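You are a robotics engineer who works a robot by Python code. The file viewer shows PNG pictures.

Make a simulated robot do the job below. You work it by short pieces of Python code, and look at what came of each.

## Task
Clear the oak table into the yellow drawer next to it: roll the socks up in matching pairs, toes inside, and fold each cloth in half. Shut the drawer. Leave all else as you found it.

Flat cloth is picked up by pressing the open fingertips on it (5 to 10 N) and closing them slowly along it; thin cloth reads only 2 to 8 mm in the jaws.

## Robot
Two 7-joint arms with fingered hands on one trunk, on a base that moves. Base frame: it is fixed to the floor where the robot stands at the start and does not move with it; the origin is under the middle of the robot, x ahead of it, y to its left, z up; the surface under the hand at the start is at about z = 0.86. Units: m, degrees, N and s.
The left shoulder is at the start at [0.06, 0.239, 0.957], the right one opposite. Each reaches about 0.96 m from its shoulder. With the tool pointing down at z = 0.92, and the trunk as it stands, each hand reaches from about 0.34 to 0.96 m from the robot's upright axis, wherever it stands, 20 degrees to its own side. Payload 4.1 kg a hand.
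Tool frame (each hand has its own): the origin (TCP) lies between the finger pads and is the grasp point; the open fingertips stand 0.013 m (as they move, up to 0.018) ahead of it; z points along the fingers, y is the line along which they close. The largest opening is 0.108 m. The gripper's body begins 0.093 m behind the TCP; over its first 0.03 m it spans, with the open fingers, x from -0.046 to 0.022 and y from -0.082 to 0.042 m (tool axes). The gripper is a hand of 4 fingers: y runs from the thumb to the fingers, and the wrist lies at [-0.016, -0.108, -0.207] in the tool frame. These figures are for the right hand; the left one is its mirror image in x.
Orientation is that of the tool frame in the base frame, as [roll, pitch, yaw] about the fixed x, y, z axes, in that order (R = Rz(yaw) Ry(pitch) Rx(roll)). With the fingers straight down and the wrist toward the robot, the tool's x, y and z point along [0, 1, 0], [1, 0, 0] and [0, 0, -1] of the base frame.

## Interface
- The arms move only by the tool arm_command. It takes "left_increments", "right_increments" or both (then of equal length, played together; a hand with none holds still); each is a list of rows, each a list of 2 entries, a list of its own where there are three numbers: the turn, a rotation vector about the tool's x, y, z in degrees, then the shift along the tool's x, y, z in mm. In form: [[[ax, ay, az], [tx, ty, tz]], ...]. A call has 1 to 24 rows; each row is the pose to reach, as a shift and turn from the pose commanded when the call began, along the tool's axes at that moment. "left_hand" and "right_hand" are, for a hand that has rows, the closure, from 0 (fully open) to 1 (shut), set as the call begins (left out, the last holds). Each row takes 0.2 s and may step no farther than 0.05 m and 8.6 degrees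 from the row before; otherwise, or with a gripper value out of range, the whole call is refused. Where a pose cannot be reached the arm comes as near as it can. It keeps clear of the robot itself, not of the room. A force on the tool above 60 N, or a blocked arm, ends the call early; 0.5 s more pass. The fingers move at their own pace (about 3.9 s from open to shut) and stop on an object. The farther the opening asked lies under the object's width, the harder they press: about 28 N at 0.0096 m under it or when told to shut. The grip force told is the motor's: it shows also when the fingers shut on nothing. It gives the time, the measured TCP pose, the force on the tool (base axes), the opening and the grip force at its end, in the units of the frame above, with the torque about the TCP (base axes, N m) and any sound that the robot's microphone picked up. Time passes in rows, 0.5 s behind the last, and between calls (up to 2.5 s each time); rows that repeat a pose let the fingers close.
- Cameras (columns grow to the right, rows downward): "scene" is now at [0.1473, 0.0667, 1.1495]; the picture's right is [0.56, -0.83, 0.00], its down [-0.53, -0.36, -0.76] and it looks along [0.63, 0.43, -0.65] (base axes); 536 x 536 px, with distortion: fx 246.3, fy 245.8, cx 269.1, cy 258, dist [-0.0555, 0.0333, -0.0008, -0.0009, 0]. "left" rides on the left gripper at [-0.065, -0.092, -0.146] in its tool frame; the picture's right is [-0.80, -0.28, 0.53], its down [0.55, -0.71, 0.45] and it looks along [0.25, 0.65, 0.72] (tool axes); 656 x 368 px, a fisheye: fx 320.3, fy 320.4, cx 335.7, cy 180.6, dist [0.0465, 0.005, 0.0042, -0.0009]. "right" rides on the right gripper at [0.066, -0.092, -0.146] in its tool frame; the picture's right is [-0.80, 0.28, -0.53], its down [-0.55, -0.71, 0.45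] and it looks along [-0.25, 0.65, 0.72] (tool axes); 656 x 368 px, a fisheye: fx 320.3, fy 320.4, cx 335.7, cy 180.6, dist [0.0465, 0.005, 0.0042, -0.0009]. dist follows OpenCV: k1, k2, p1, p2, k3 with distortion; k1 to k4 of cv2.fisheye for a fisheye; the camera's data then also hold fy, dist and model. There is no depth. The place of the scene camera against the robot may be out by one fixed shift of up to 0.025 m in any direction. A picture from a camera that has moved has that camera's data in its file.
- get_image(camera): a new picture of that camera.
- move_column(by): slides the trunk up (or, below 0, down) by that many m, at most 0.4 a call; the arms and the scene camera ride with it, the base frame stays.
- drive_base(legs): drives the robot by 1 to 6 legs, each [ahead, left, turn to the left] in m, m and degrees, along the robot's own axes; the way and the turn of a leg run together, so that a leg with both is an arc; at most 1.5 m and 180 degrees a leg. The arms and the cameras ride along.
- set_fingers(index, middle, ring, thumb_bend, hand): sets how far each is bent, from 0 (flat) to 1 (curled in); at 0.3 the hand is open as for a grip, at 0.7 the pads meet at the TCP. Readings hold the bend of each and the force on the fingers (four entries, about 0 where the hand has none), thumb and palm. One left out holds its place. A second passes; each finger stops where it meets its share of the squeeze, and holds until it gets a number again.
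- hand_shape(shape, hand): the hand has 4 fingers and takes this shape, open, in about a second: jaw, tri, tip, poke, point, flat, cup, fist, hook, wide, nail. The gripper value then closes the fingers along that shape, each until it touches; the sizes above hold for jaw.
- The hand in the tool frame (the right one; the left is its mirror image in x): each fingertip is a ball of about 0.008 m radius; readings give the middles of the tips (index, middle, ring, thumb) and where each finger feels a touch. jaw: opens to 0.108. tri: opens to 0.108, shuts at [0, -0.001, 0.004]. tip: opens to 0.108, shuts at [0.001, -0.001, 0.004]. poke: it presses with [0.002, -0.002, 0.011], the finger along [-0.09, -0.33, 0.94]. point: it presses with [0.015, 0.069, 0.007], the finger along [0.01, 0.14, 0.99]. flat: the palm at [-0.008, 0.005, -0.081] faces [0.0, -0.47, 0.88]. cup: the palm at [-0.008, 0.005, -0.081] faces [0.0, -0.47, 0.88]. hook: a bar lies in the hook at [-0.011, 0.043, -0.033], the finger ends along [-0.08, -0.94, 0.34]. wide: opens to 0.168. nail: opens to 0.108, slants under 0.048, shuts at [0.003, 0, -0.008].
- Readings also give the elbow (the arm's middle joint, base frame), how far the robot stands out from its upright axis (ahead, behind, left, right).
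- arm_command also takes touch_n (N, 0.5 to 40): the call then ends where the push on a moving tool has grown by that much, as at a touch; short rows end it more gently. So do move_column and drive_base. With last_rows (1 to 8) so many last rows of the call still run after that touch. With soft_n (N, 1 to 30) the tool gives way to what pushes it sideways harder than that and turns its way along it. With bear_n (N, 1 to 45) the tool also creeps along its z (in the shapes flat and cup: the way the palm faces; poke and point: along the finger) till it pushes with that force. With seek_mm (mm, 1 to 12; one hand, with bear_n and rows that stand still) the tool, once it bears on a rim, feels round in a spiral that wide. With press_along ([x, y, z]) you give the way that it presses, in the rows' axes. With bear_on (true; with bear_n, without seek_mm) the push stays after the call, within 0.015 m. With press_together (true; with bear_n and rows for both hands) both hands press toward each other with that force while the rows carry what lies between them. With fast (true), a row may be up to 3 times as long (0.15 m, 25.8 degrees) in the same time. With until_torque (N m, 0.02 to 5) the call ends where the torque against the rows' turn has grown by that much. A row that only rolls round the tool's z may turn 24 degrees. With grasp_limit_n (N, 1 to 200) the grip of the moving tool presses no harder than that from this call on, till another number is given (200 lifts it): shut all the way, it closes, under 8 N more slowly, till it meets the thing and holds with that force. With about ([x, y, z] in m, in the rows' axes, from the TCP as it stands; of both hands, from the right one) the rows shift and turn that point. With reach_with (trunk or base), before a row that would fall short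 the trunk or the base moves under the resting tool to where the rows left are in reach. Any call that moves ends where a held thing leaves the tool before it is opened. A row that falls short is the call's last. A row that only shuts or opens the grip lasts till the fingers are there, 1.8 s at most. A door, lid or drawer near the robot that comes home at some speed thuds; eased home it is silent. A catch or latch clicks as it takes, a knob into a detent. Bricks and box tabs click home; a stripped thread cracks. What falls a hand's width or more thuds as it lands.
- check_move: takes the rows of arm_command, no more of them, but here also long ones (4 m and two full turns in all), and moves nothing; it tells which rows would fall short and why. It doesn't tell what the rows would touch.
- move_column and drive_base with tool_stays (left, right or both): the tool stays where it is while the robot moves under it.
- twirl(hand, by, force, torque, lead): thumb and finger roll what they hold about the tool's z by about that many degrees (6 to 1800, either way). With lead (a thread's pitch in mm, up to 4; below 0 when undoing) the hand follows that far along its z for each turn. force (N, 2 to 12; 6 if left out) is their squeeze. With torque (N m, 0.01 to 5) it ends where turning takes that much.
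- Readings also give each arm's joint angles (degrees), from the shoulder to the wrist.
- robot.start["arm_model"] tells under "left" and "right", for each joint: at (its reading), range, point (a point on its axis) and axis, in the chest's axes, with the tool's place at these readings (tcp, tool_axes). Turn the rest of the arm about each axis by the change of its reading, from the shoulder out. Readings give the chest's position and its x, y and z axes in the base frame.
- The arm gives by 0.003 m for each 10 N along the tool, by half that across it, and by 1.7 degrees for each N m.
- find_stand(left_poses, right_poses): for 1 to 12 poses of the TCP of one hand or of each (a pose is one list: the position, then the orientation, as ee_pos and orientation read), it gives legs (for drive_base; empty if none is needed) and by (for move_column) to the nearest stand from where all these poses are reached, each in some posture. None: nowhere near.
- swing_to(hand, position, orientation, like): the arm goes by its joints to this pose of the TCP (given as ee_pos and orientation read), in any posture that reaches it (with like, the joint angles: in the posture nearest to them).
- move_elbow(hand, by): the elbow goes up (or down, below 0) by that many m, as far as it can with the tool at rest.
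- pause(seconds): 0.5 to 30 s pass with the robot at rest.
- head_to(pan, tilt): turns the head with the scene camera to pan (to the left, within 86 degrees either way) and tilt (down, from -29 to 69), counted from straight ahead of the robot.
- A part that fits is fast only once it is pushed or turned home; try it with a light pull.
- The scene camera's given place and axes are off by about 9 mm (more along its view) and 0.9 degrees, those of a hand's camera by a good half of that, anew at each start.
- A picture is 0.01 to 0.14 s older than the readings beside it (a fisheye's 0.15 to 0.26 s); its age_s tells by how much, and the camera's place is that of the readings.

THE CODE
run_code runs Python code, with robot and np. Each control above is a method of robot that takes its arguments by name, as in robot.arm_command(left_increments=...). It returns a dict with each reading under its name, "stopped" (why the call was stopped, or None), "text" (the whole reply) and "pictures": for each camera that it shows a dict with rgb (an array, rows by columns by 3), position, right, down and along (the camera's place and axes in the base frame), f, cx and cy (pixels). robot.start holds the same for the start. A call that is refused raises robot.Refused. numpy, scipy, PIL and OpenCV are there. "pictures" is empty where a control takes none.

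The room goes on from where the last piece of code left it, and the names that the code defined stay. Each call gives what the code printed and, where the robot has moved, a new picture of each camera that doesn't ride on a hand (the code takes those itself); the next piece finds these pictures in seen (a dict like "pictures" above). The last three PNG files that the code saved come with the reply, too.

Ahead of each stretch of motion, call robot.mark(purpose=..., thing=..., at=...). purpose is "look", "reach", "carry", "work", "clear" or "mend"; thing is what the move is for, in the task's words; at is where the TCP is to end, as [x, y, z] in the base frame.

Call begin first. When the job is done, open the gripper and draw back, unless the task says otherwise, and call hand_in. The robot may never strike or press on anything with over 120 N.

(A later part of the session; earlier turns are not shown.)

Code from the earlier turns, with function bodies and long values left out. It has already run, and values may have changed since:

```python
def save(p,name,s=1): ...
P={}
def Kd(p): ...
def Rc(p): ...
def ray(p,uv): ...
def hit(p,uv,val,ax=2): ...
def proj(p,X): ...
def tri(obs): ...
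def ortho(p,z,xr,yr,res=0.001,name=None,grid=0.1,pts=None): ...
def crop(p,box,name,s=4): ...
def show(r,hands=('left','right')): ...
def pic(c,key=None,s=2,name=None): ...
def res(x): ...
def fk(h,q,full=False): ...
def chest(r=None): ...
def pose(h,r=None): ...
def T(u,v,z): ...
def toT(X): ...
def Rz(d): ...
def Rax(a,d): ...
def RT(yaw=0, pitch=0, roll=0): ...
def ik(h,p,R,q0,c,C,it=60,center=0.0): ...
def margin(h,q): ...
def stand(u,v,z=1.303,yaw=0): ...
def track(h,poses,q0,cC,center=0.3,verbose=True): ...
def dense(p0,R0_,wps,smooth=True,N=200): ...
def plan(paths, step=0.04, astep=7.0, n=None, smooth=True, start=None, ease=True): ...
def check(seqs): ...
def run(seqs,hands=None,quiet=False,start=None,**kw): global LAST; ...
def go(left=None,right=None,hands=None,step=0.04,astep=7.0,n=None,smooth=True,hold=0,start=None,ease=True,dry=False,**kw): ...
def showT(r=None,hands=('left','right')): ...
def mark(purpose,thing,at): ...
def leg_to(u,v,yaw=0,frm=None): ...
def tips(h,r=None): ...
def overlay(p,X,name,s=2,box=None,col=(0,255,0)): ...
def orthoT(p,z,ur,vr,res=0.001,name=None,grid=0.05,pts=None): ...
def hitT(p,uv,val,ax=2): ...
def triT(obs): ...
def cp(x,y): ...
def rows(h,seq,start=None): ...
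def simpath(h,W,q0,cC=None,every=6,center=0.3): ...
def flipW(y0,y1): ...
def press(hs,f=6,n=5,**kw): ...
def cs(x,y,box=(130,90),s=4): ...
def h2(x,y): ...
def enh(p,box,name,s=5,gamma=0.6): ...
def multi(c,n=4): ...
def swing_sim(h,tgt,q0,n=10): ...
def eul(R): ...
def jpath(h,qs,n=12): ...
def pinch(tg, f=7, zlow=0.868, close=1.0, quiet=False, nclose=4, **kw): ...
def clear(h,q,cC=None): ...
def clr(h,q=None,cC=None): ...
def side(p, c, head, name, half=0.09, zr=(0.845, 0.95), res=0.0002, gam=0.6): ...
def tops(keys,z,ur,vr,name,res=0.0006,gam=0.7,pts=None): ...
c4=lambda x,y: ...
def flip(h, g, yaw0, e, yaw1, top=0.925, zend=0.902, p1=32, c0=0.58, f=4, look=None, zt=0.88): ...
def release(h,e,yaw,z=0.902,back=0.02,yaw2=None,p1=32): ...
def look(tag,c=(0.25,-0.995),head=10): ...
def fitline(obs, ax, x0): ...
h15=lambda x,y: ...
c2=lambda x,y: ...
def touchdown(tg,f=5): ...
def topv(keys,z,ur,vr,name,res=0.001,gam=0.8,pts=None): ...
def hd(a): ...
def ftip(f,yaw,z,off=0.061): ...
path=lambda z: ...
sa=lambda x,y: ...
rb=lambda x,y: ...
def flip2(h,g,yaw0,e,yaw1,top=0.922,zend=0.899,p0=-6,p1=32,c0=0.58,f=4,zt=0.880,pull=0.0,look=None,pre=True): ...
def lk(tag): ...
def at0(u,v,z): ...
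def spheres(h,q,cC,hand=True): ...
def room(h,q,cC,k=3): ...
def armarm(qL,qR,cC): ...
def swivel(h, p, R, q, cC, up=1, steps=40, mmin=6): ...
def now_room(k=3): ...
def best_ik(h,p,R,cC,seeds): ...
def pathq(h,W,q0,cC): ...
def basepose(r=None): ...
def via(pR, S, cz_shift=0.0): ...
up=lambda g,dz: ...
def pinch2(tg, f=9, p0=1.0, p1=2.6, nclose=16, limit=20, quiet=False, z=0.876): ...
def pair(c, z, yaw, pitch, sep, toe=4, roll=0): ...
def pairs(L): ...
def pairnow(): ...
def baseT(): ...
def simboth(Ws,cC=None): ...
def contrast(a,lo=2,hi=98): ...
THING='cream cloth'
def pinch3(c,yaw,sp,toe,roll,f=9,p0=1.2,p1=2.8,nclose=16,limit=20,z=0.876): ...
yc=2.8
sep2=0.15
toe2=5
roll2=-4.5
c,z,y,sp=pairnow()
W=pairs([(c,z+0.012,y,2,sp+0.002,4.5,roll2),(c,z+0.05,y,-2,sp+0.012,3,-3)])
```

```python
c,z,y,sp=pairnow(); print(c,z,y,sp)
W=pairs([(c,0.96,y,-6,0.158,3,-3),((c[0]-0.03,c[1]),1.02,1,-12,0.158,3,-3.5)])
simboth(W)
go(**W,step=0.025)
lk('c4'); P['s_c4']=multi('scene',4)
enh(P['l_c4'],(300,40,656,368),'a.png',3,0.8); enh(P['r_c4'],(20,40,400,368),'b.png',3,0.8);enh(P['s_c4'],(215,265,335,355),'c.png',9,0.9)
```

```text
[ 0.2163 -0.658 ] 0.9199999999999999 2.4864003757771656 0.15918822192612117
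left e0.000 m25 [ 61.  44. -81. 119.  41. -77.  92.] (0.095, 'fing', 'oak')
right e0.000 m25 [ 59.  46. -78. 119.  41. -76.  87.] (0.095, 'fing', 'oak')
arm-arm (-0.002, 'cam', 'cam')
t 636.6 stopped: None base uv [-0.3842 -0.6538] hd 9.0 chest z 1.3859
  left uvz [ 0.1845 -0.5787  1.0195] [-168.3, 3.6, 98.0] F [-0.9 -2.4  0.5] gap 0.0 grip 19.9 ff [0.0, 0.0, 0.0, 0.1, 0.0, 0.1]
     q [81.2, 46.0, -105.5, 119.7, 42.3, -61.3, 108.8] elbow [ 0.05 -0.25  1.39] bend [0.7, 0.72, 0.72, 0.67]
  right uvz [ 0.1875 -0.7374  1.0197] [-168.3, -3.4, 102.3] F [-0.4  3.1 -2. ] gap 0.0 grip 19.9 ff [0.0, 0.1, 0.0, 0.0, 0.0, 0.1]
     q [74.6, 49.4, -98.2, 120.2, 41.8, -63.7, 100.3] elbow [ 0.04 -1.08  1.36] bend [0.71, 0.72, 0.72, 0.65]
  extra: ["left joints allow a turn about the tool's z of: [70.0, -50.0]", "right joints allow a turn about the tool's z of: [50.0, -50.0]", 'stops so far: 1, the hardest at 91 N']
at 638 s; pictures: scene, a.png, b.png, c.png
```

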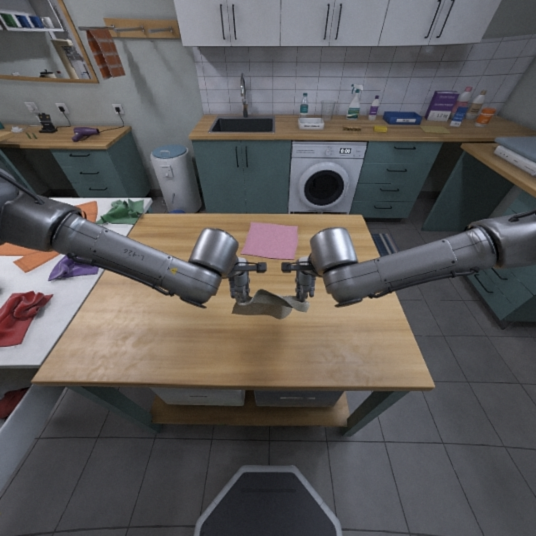

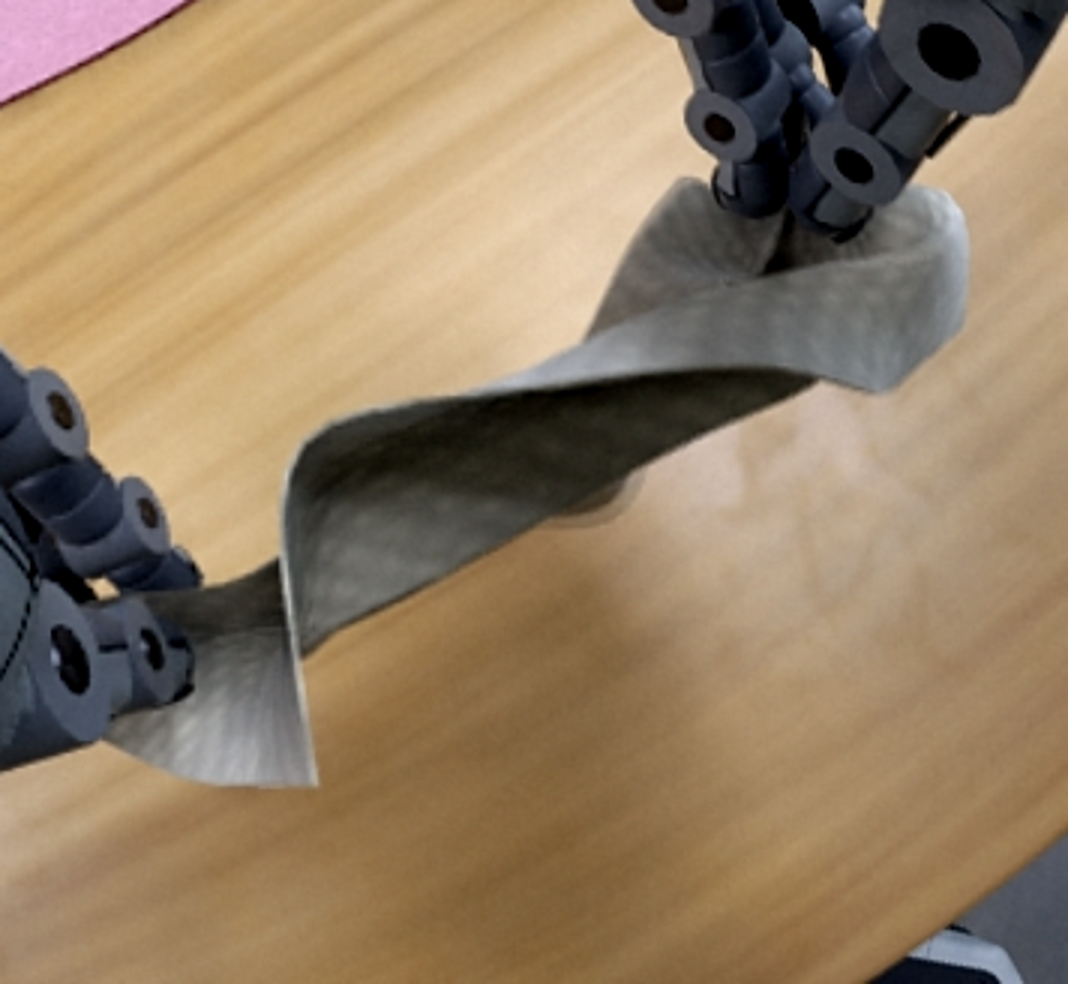

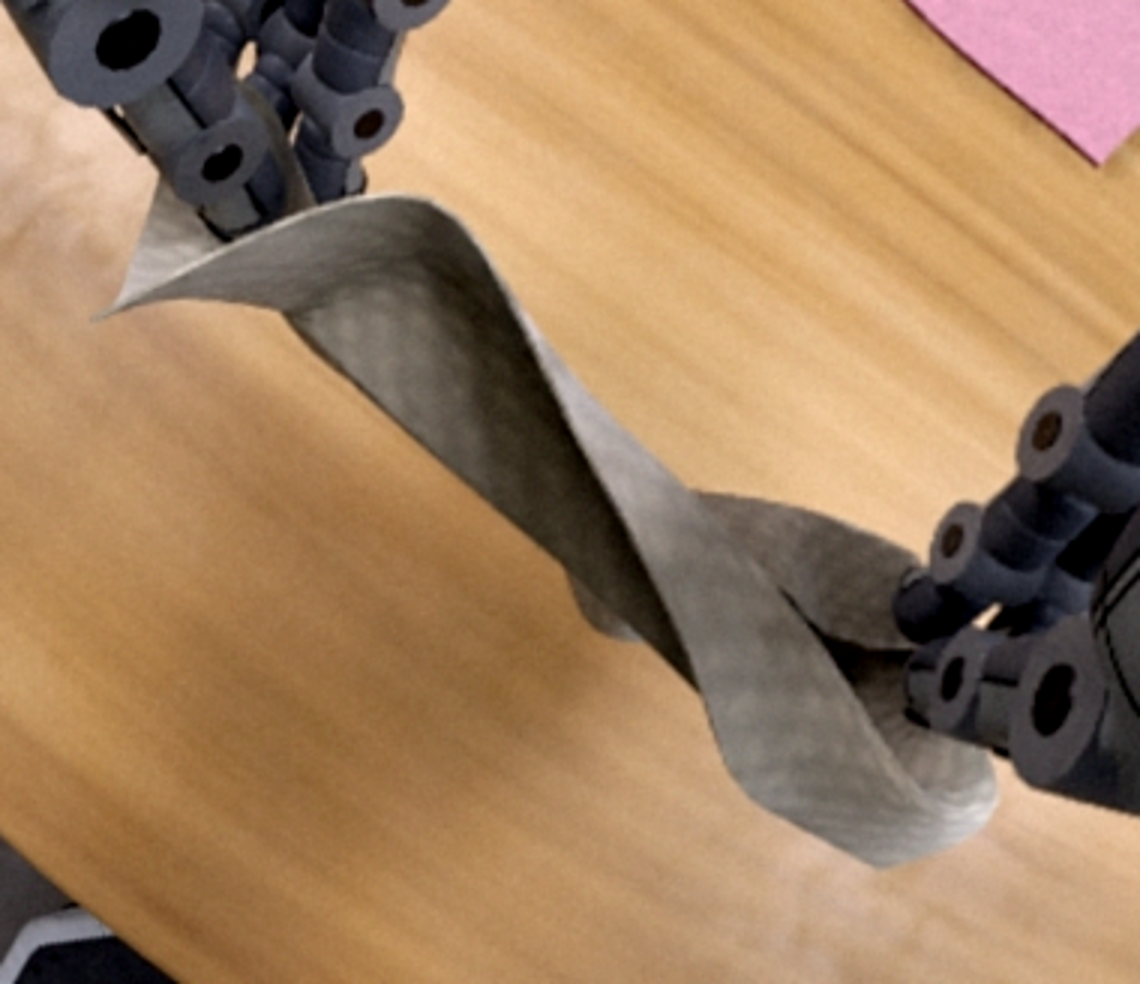

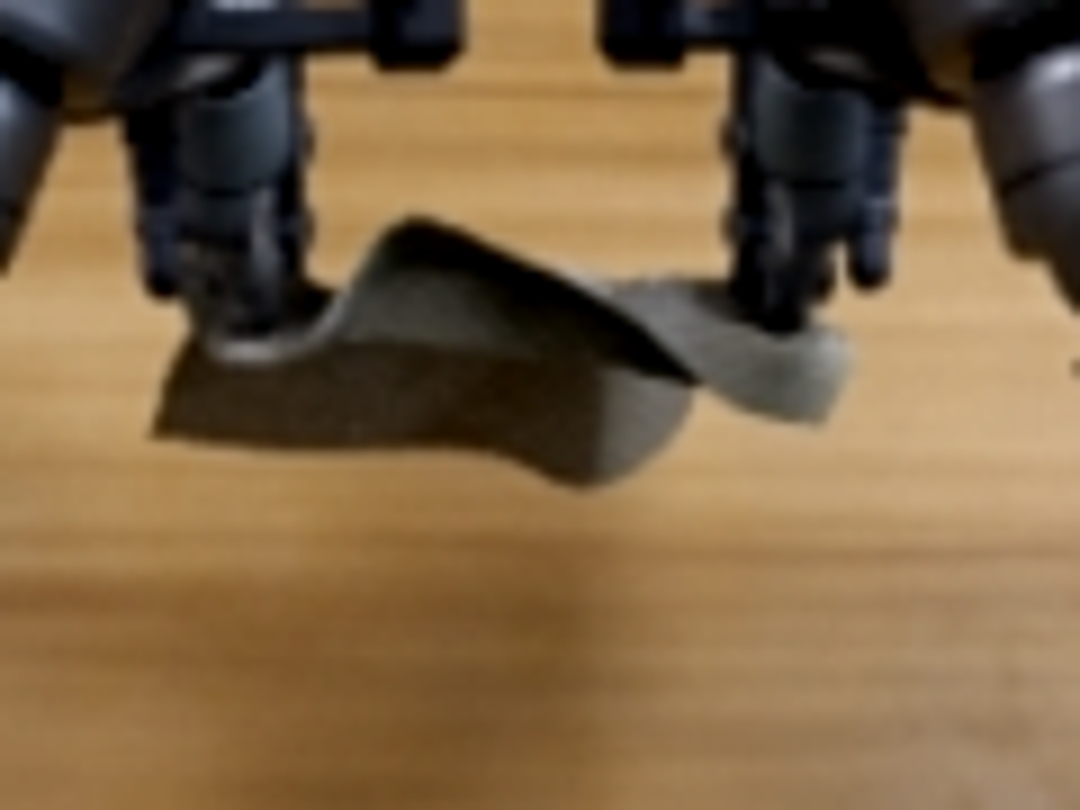

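```python
c,z,y,sp=pairnow(); print(c,z,y,sp)
mark('mend',THING,T(0.25,c[1],1.03))
W=pairs([((0.22,c[1]),1.03,0,20,0.160,3,-3.5),((0.25,c[1]),1.03,0,52,0.161,3,-3.5)])
simboth(W)
s=plan(W,0.03,7.5)
if 'every row' in check(s):
    run(s)
    lk('c5'); P['s_c5']=multi('scene',4)
    enh(P['l_c5'],(300,40,656,368),'a.png',3,0.8); enh(P['r_c5'],(20,40,400,368),'b.png',3,0.8);enh(P['s_c5'],(215,245,335,355),'c.png',8,0.9)
```

```text
[ 0.186 -0.658] 1.0196 1.0497984784276468 0.1587355662729685
left e0.000 m23 [ 22.  30. -60.  98. -60. -55. 100.] (0.076, 'cap', 'oak')
right e0.000 m23 [ 20.  32. -58.  99. -61. -54. 100.] (0.076, 'cap', 'oak')
arm-arm (-0.001, 'cam', 'cam')
check: every row is in reach
left fingertips at the last pose, as now bent (base frame): [[0.839, -0.518, 1.029], [0.838, -0.499, 1.028], [0.833, -0.482, 1.029], [0.83, -0.511, 1.019]]
right fingertips at the last pose, as now bent (base frame): [[0.861, -0.662, 1.027], [0.864, -0.68, 1.026], [0.868, -0.696, 1.029], [0.854, -0.672, 1.018]]
t 640.5 stopped: None base uv [-0.3841 -0.6539] hd 9.0 chest z 1.3857
  left uvz [ 0.2497 -0.5784  1.03  ] [128.2, 1.9, 92.8] F [-1.8 -4.1  0.5] gap 0.0 grip 20.1 ff [0.0, 0.0, 0.0, 0.0, 0.0, 0.1]
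     q [62.4, 37.8, -114.0, 102.8, -37.0, -89.8, 132.5] elbow [ 0.03 -0.26  1.25] bend [0.7, 0.72, 0.72, 0.67]
  right uvz [ 0.2505 -0.7386  1.0301] [128.3, -2.3, 104.6] F [-1.4  5.8 -0.8] gap 0.0 grip 19.8 ff [0.0, 0.1, 0.1, 0.0, 0.1, 0.1]
     q [54.4, 41.9, -104.3, 103.0, -42.7, -84.0, 127.4] elbow [-0.01 -1.07  1.23] bend [0.71, 0.72, 0.72, 0.66]
  extra: ["left joints allow a turn about the tool's z of: [150.0, -70.0]", "right joints allow a turn about the tool's z of: [60.0, -150.0]", 'stops so far: 1, the hardest at 91 N']
at 641 s; pictures: scene, a.png, b.png, c.png
```

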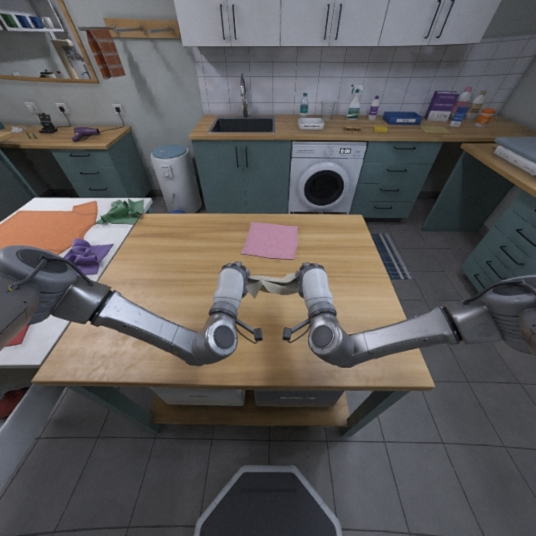

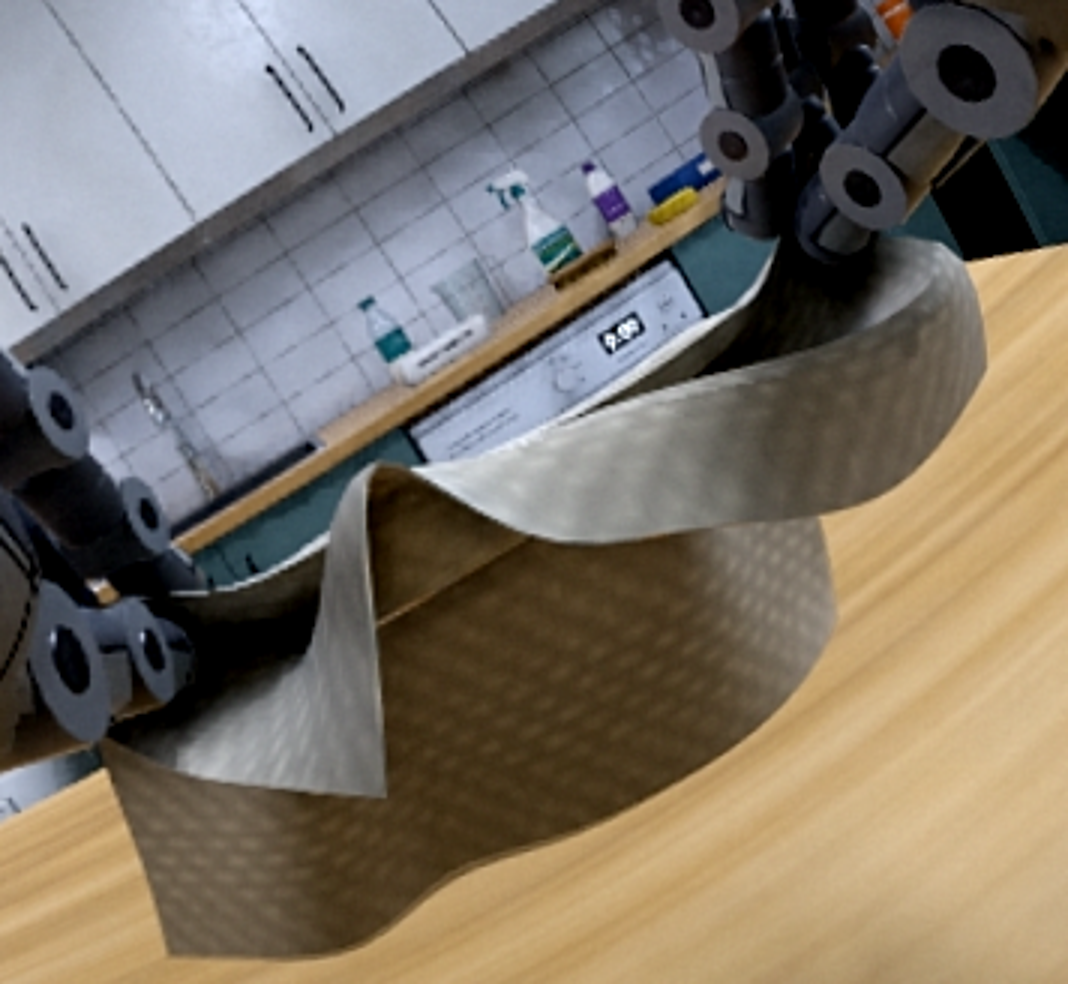

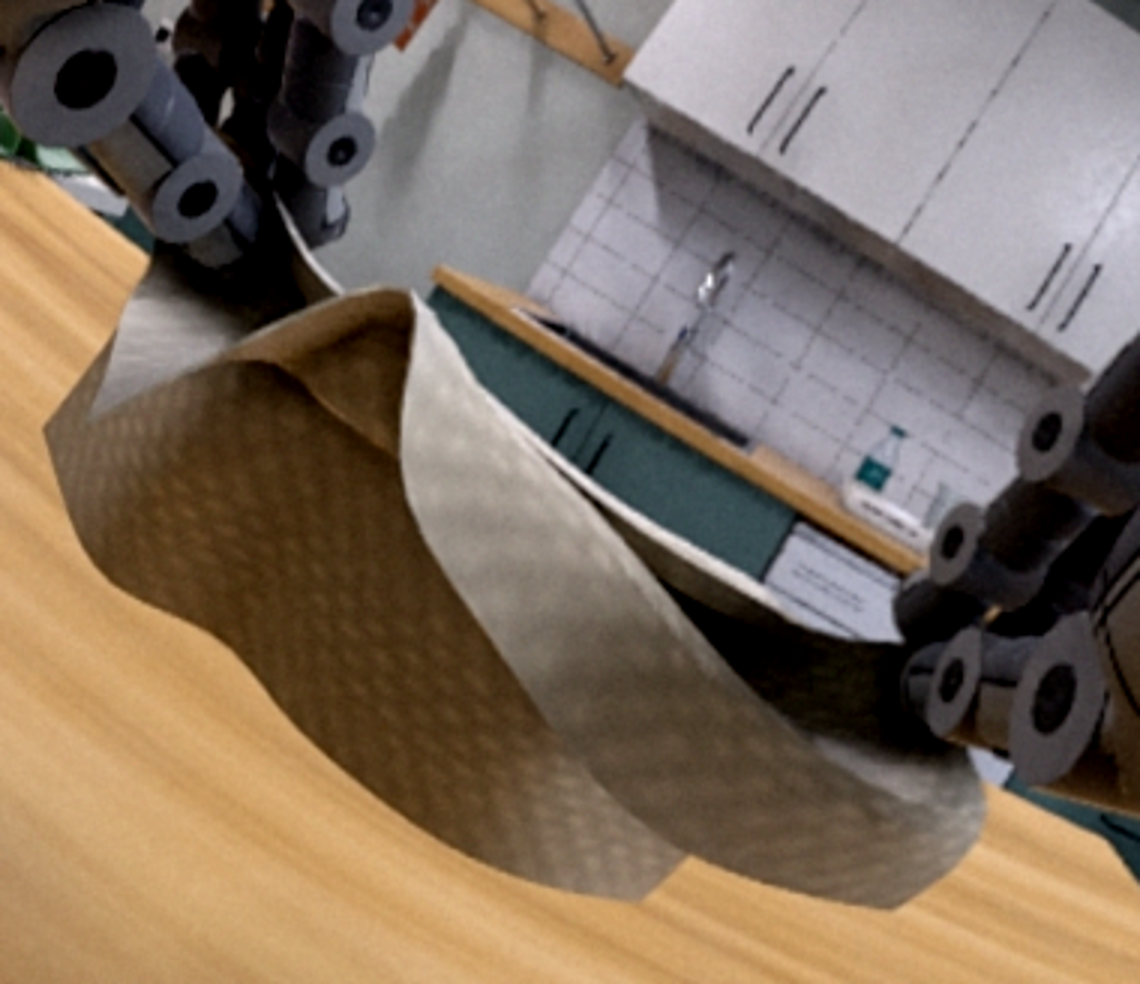

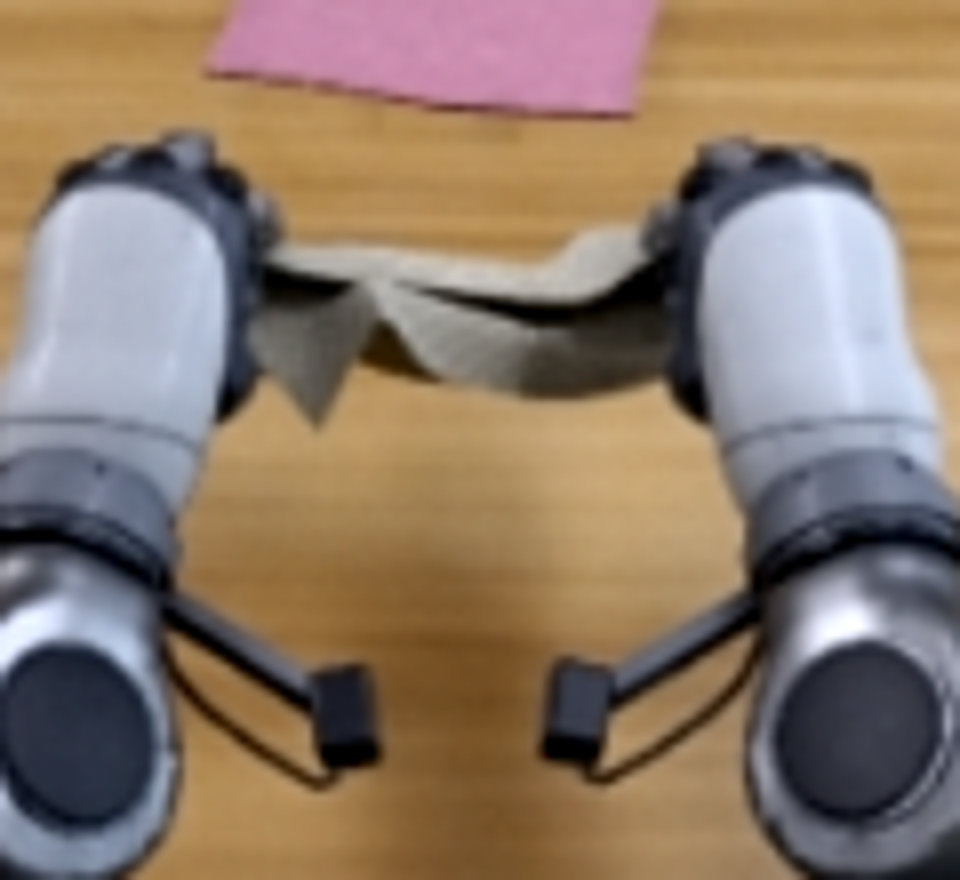

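```python
c,z,y,sp=pairnow(); print(c,z,y,sp)
L=[((0.255,c[1]),1.09,0,57,0.157,3,-4),((0.26,c[1]),1.16,0,62,0.154,3,-4.5),((0.26,c[1]),1.20,0,62,0.153,3,-4.5),((0.26,c[1]),1.075,0,62,0.153,3,-4.5),((0.26,c[1]),1.075,0,62,0.153,3,-4.5),((0.26,c[1]),1.15,0,62,0.153,3,-4.5),((0.26,c[1]),1.15,0,62,0.153,3,-4.5)]
W=pairs(L); simboth(W)
if 'every row' in check(W):
    run(W,fast=True)
    lk('c6'); P['s_c6']=multi('scene',4)
    enh(P['l_c6'],(300,40,656,368),'a.png',3,0.8); enh(P['r_c6'],(20,40,400,368),'b.png',3,0.8);enh(P['s_c6'],(205,205,345,335),'c.png',7,0.9)
```

```text
[ 0.2501 -0.6585] 1.0300500000000001 0.3035759701203773 0.1602074280425224
left e0.000 m31 [ 15.  19. -41. 107. -63. -43.  82.] (0.076, 'cap', 'oak')
right e0.000 m29 [ 13.  20. -39. 108. -63. -40.  81.] (0.077, 'cap', 'oak')
arm-arm (0.011, 'cam', 'cam')
check: every row is in reach
left fingertips at the last pose, as now bent (base frame): [[0.85, -0.52, 1.15], [0.848, -0.501, 1.147], [0.844, -0.484, 1.149], [0.842, -0.513, 1.138]]
right fingertips at the last pose, as now bent (base frame): [[0.868, -0.656, 1.147], [0.873, -0.674, 1.145], [0.877, -0.691, 1.149], [0.865, -0.665, 1.136]]
t 644.1 stopped: None base uv [-0.3841 -0.6539] hd 9.0 chest z 1.386
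  left uvz [ 0.2602 -0.5809  1.1499] [117.8, 2.3, 92.0] F [-1.5 -0.9  0.4] gap 0.0 grip 19.4 ff [0.1, 0.0, 0.0, 0.0, 0.1, 0.1]
     q [69.2, 42.5, -111.1, 111.5, -40.1, -94.8, 128.2] elbow [ 0.04 -0.24  1.31] bend [0.7, 0.72, 0.72, 0.67]
  right uvz [ 0.2597 -0.7357  1.1491] [117.9, -2.0, 106.0] F [-0.7  4.1 -1.1] gap 0.0 grip 19.5 ff [0.0, 0.0, 0.1, 0.0, 0.0, 0.0]
     q [60.6, 46.6, -101.3, 112.0, -45.7, -88.1, 122.5] elbow [ 0.01 -1.09  1.28] bend [0.71, 0.72, 0.72, 0.66]
  extra: ["left joints allow a turn about the tool's z of: [140.0, -60.0]", "right joints allow a turn about the tool's z of: [60.0, -140.0]", 'stops so far: 1, the hardest at 91 N']
at 645 s; pictures: scene, a.png, b.png, c.png
```

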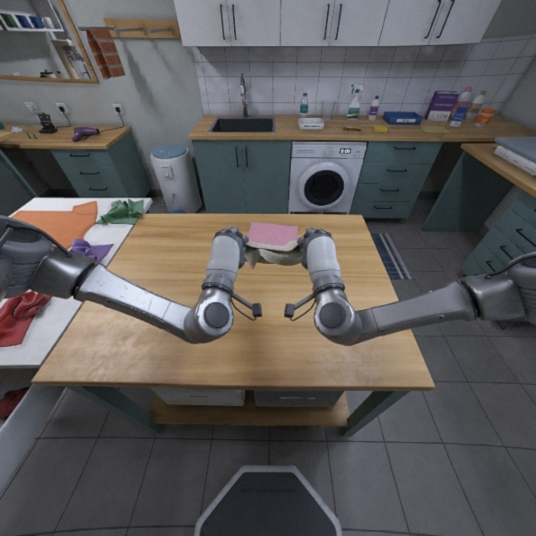

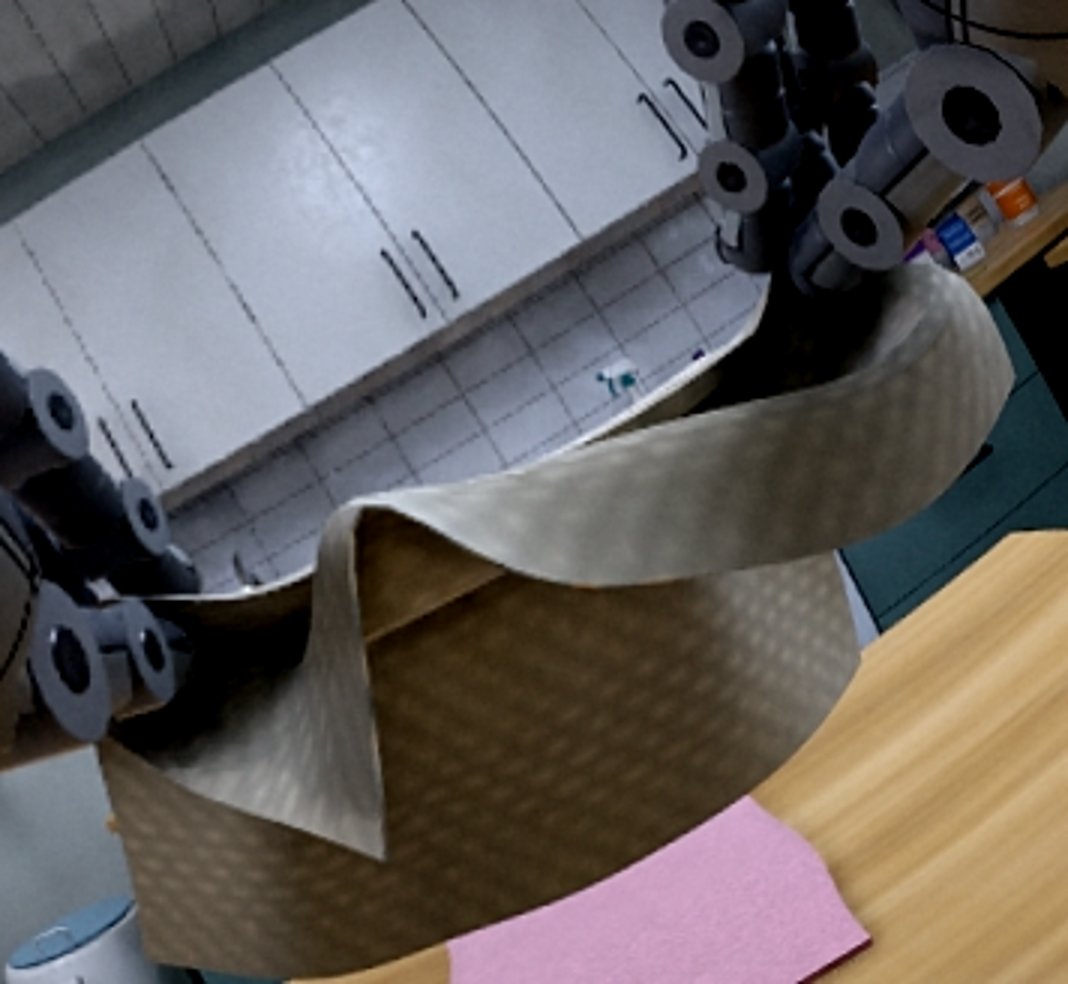

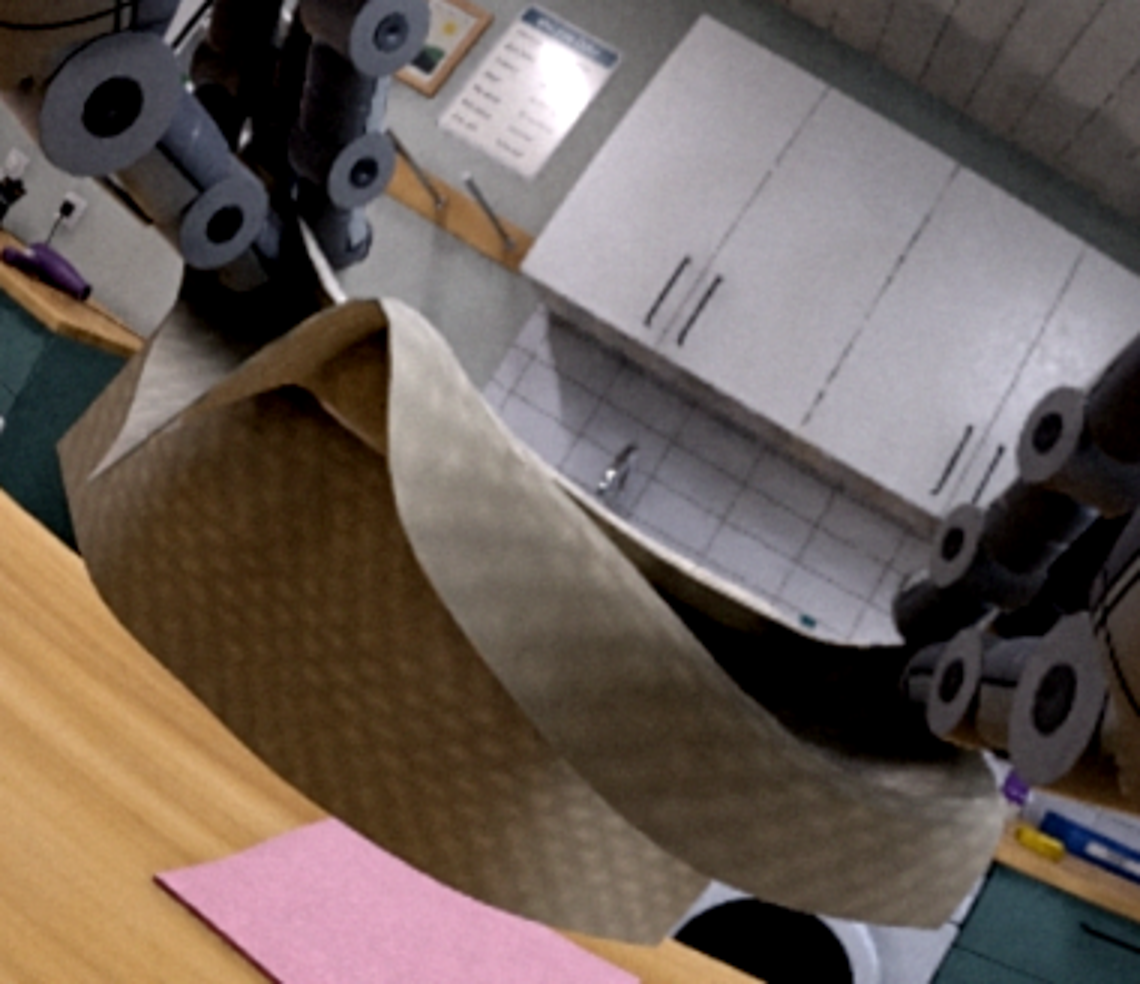

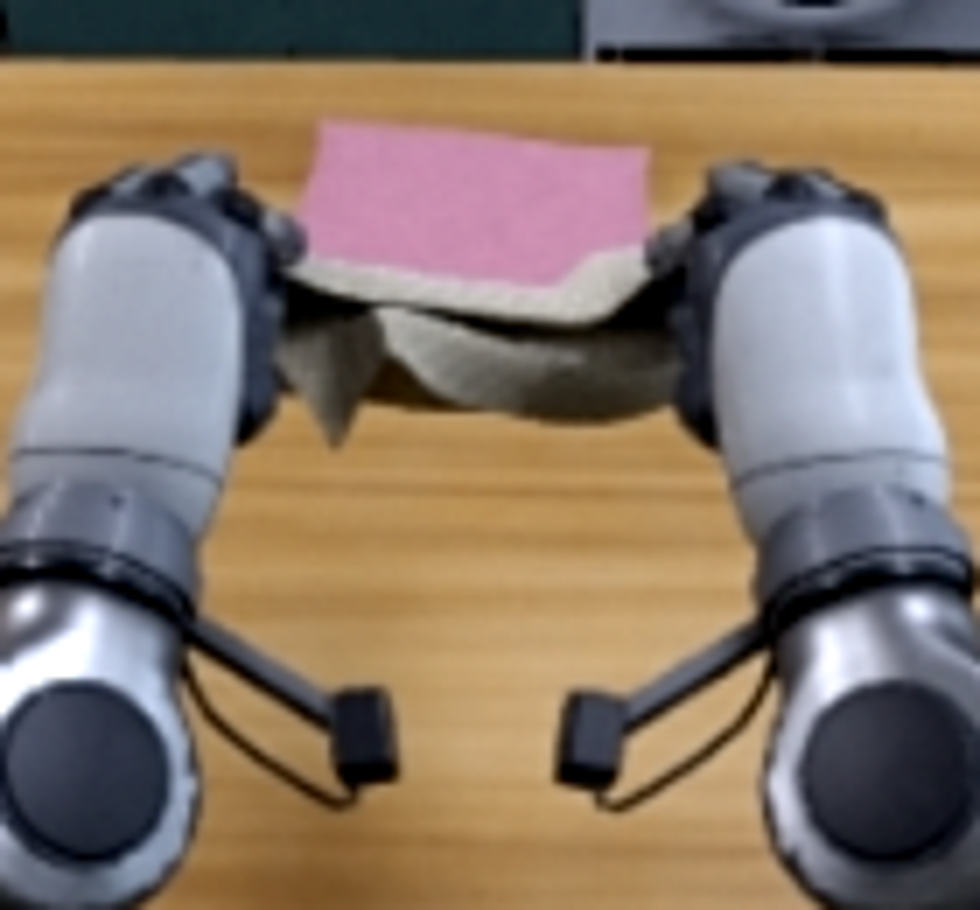

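```python
c,z,y,sp=pairnow(); v0=-0.658
L=[((0.20,v0),1.06,0,45,0.154,3,-4.5),((0.15,v0),0.975,0,30,0.154,3,-4.5),((0.158,v0),0.948,0,27,0.154,3,-4.5),((0.185,v0),0.925,0,22,0.154,3,-4.5)]
W=pairs(L); simboth(W)
s=plan(W,0.022,6)
if 'every row' in check(s):
    run(s)
    lk('c7'); P['s_c7']=multi('scene',4)
    enh(P['l_c7'],(300,40,656,368),'a.png',3,0.8); enh(P['r_c7'],(20,40,400,368),'b.png',3,0.8);enh(P['s_c7'],(205,265,345,375),'c.png',7,0.9)
```

```text
left e0.000 m30 [  9.  20. -50. 105. -28. -57.  65.] (0.081, 'thumb', 'oak')
right e0.000 m29 [  8.  22. -48. 106. -27. -57.  64.] (0.081, 'thumb', 'oak')
arm-arm (0.008, 'cam', 'cam')
check: every row is in reach
left fingertips at the last pose, as now bent (base frame): [[0.775, -0.531, 0.922], [0.771, -0.512, 0.92], [0.769, -0.495, 0.923], [0.761, -0.525, 0.918]]
right fingertips at the last pose, as now bent (base frame): [[0.794, -0.668, 0.922], [0.796, -0.686, 0.92], [0.802, -0.703, 0.923], [0.785, -0.678, 0.917]]
t 647.9 stopped: None base uv [-0.3841 -0.6539] hd 9.0 chest z 1.3852
  left uvz [ 0.1848 -0.5803  0.9248] [157.9, 4.2, 94.5] F [-1.2 -1.  -0.3] gap 0.0 grip 20.2 ff [0.1, 0.0, 0.0, 0.0, 0.2, 0.0]
     q [59.5, 38.5, -113.0, 109.0, -16.0, -76.7, 128.8] elbow [ 0.01 -0.25  1.24] bend [0.7, 0.71, 0.72, 0.67]
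  right uvz [ 0.186  -0.7349  0.9248] [157.8, -4.2, 103.7] F [-1.6  3.2 -0.3] gap 0.0 grip 20.2 ff [0.0, 0.1, 0.0, 0.0, 0.0, 0.1]
     q [52.1, 42.4, -104.7, 109.3, -19.7, -73.3, 121.7] elbow [-0.02 -1.08  1.22] bend [0.71, 0.72, 0.72, 0.66]
  extra: ["left joints allow a turn about the tool's z of: [80.0, -60.0]", "right joints allow a turn about the tool's z of: [60.0, -350.0]", 'stops so far: 1, the hardest at 91 N']
at 649 s; pictures: scene, a.png, b.png, c.png
```

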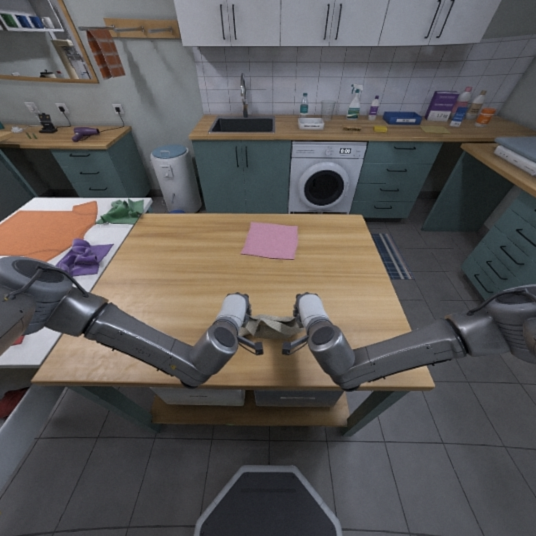

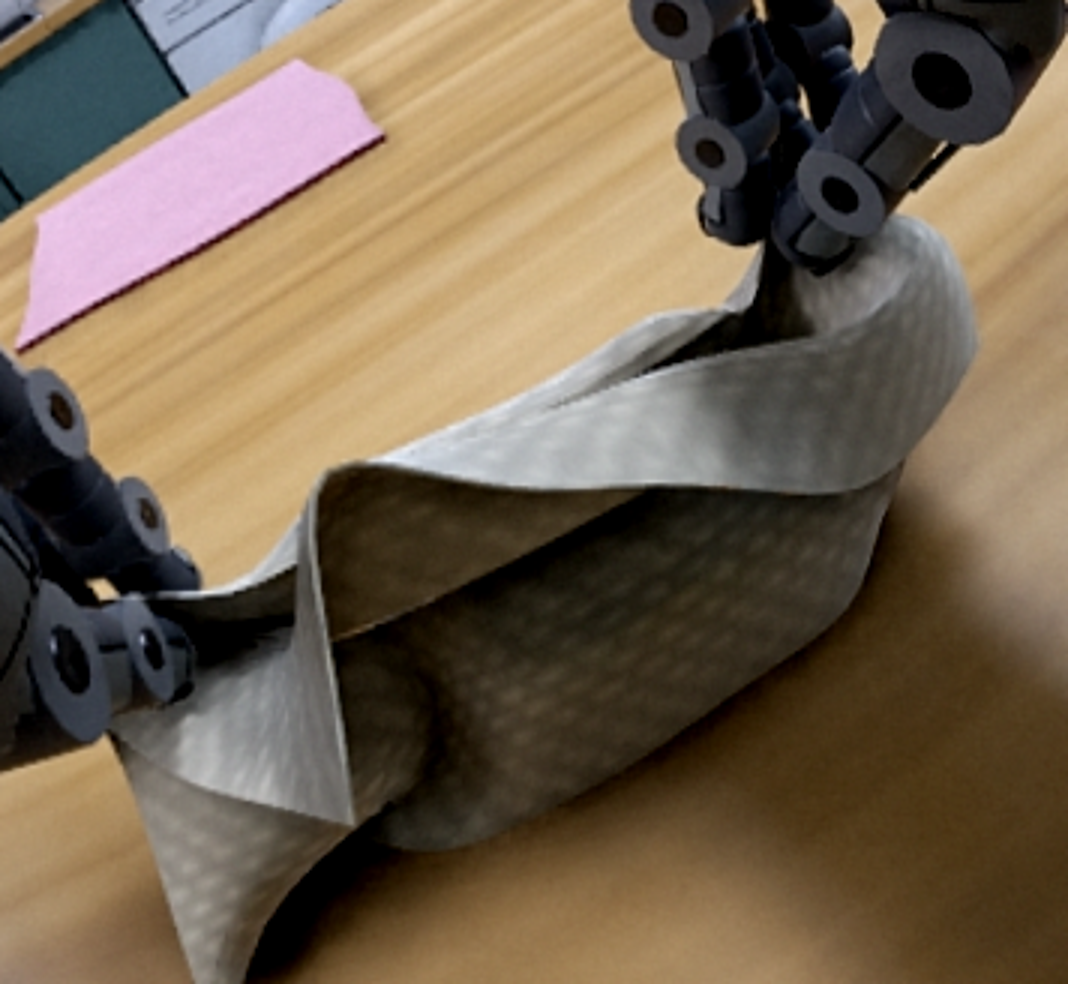

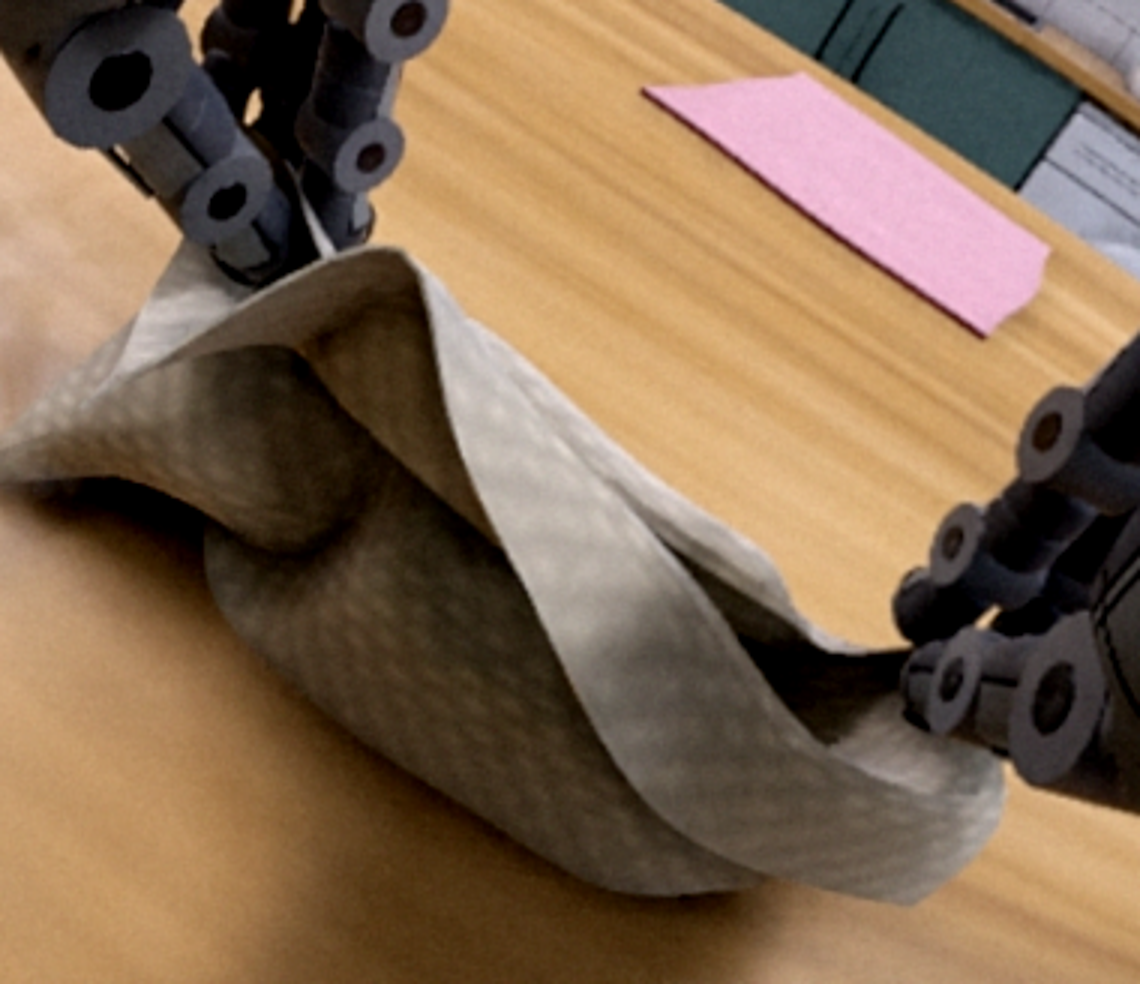

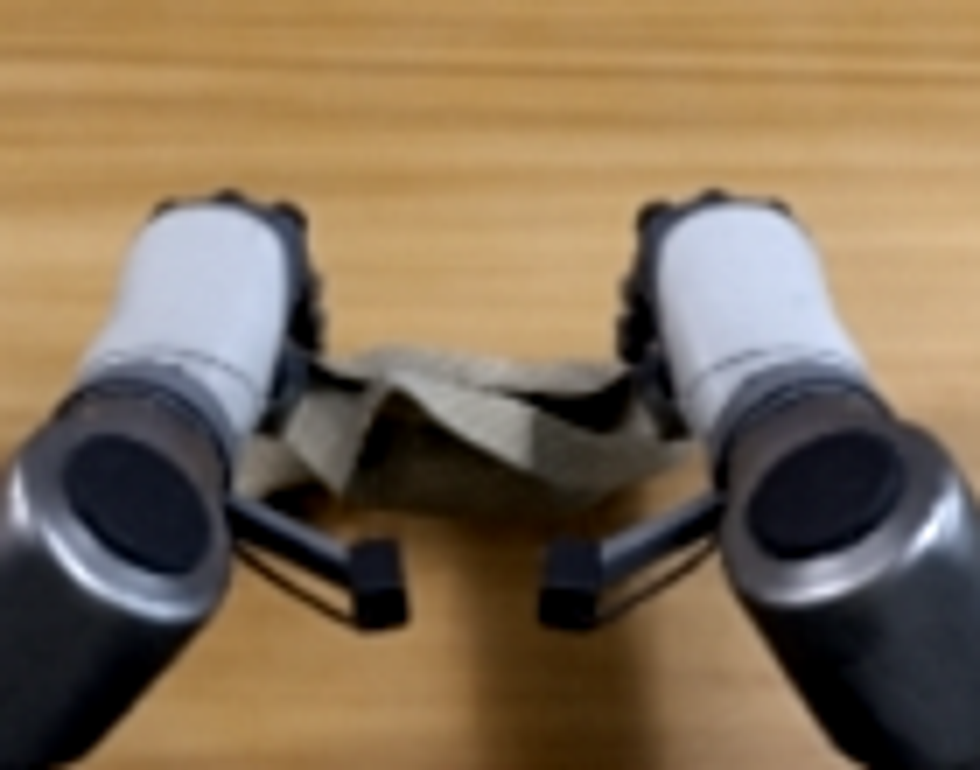

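```python
L=[((0.24,v0),0.962,0,28,0.154,3,-4.5),((0.29,v0),0.975,0,32,0.154,3,-4.5),((0.29,v0),0.955,0,28,0.154,3,-4.5),((0.262,v0),0.93,0,16,0.154,3,-4.5),((0.222,v0),0.908,0,0,0.154,3,-4.5)]
W=pairs(L); simboth(W)
s=plan(W,0.016,5)
if 'every row' in check(s):
    run(s)
    lk('c8'); P['s_c8']=multi('scene',4)
    enh(P['l_c8'],(300,40,656,368),'a.png',3,0.8); enh(P['r_c8'],(20,40,400,368),'b.png',3,0.8);enh(P['s_c8'],(205,255,345,365),'c.png',7,0.9)
```

```text
left e0.000 m38 [ 27.  23. -52. 100.   6. -73.  62.] (0.081, 'thumb', 'oak')
right e0.000 m37 [ 26.  25. -51. 102.   6. -72.  61.] (0.081, 'thumb', 'oak')
arm-arm (0.003, 'cam', 'cam')
check: every row is in reach
left fingertips at the last pose, as now bent (base frame): [[0.81, -0.526, 0.905], [0.806, -0.507, 0.903], [0.805, -0.49, 0.906], [0.797, -0.52, 0.905]]
right fingertips at the last pose, as now bent (base frame): [[0.828, -0.663, 0.906], [0.83, -0.681, 0.904], [0.837, -0.697, 0.906], [0.818, -0.673, 0.905]]
t 652.0 stopped: None base uv [-0.3841 -0.6539] hd 9.0 chest z 1.3851
  left uvz [ 0.2219 -0.5808  0.9077] [179.8, 4.3, 96.1] F [-0.2 -1.   0.8] gap 0.0 grip 19.7 ff [0.0, 0.1, 0.0, 0.1, 0.0, 0.0]
     q [70.1, 38.3, -112.6, 103.6, 15.0, -55.9, 120.2] elbow [ 0.05 -0.27  1.3 ] bend [0.7, 0.71, 0.72, 0.67]
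  right uvz [ 0.2217 -0.7349  0.9084] [179.9, -4.7, 102.0] F [-1.   1.2 -0.8] gap 0.0 grip 20.1 ff [0.0, 0.1, 0.0, 0.0, 0.0, 0.0]
     q [63.7, 42.0, -105.0, 104.8, 14.1, -56.9, 112.6] elbow [ 0.03 -1.06  1.28] bend [0.71, 0.72, 0.72, 0.66]
  extra: ["left joints allow a turn about the tool's z of: [360.0, -50.0]", "right joints allow a turn about the tool's z of: [50.0, -360.0]", 'stops so far: 1, the hardest at 91 N']
at 652 s; pictures: scene, a.png, b.png, c.png
```

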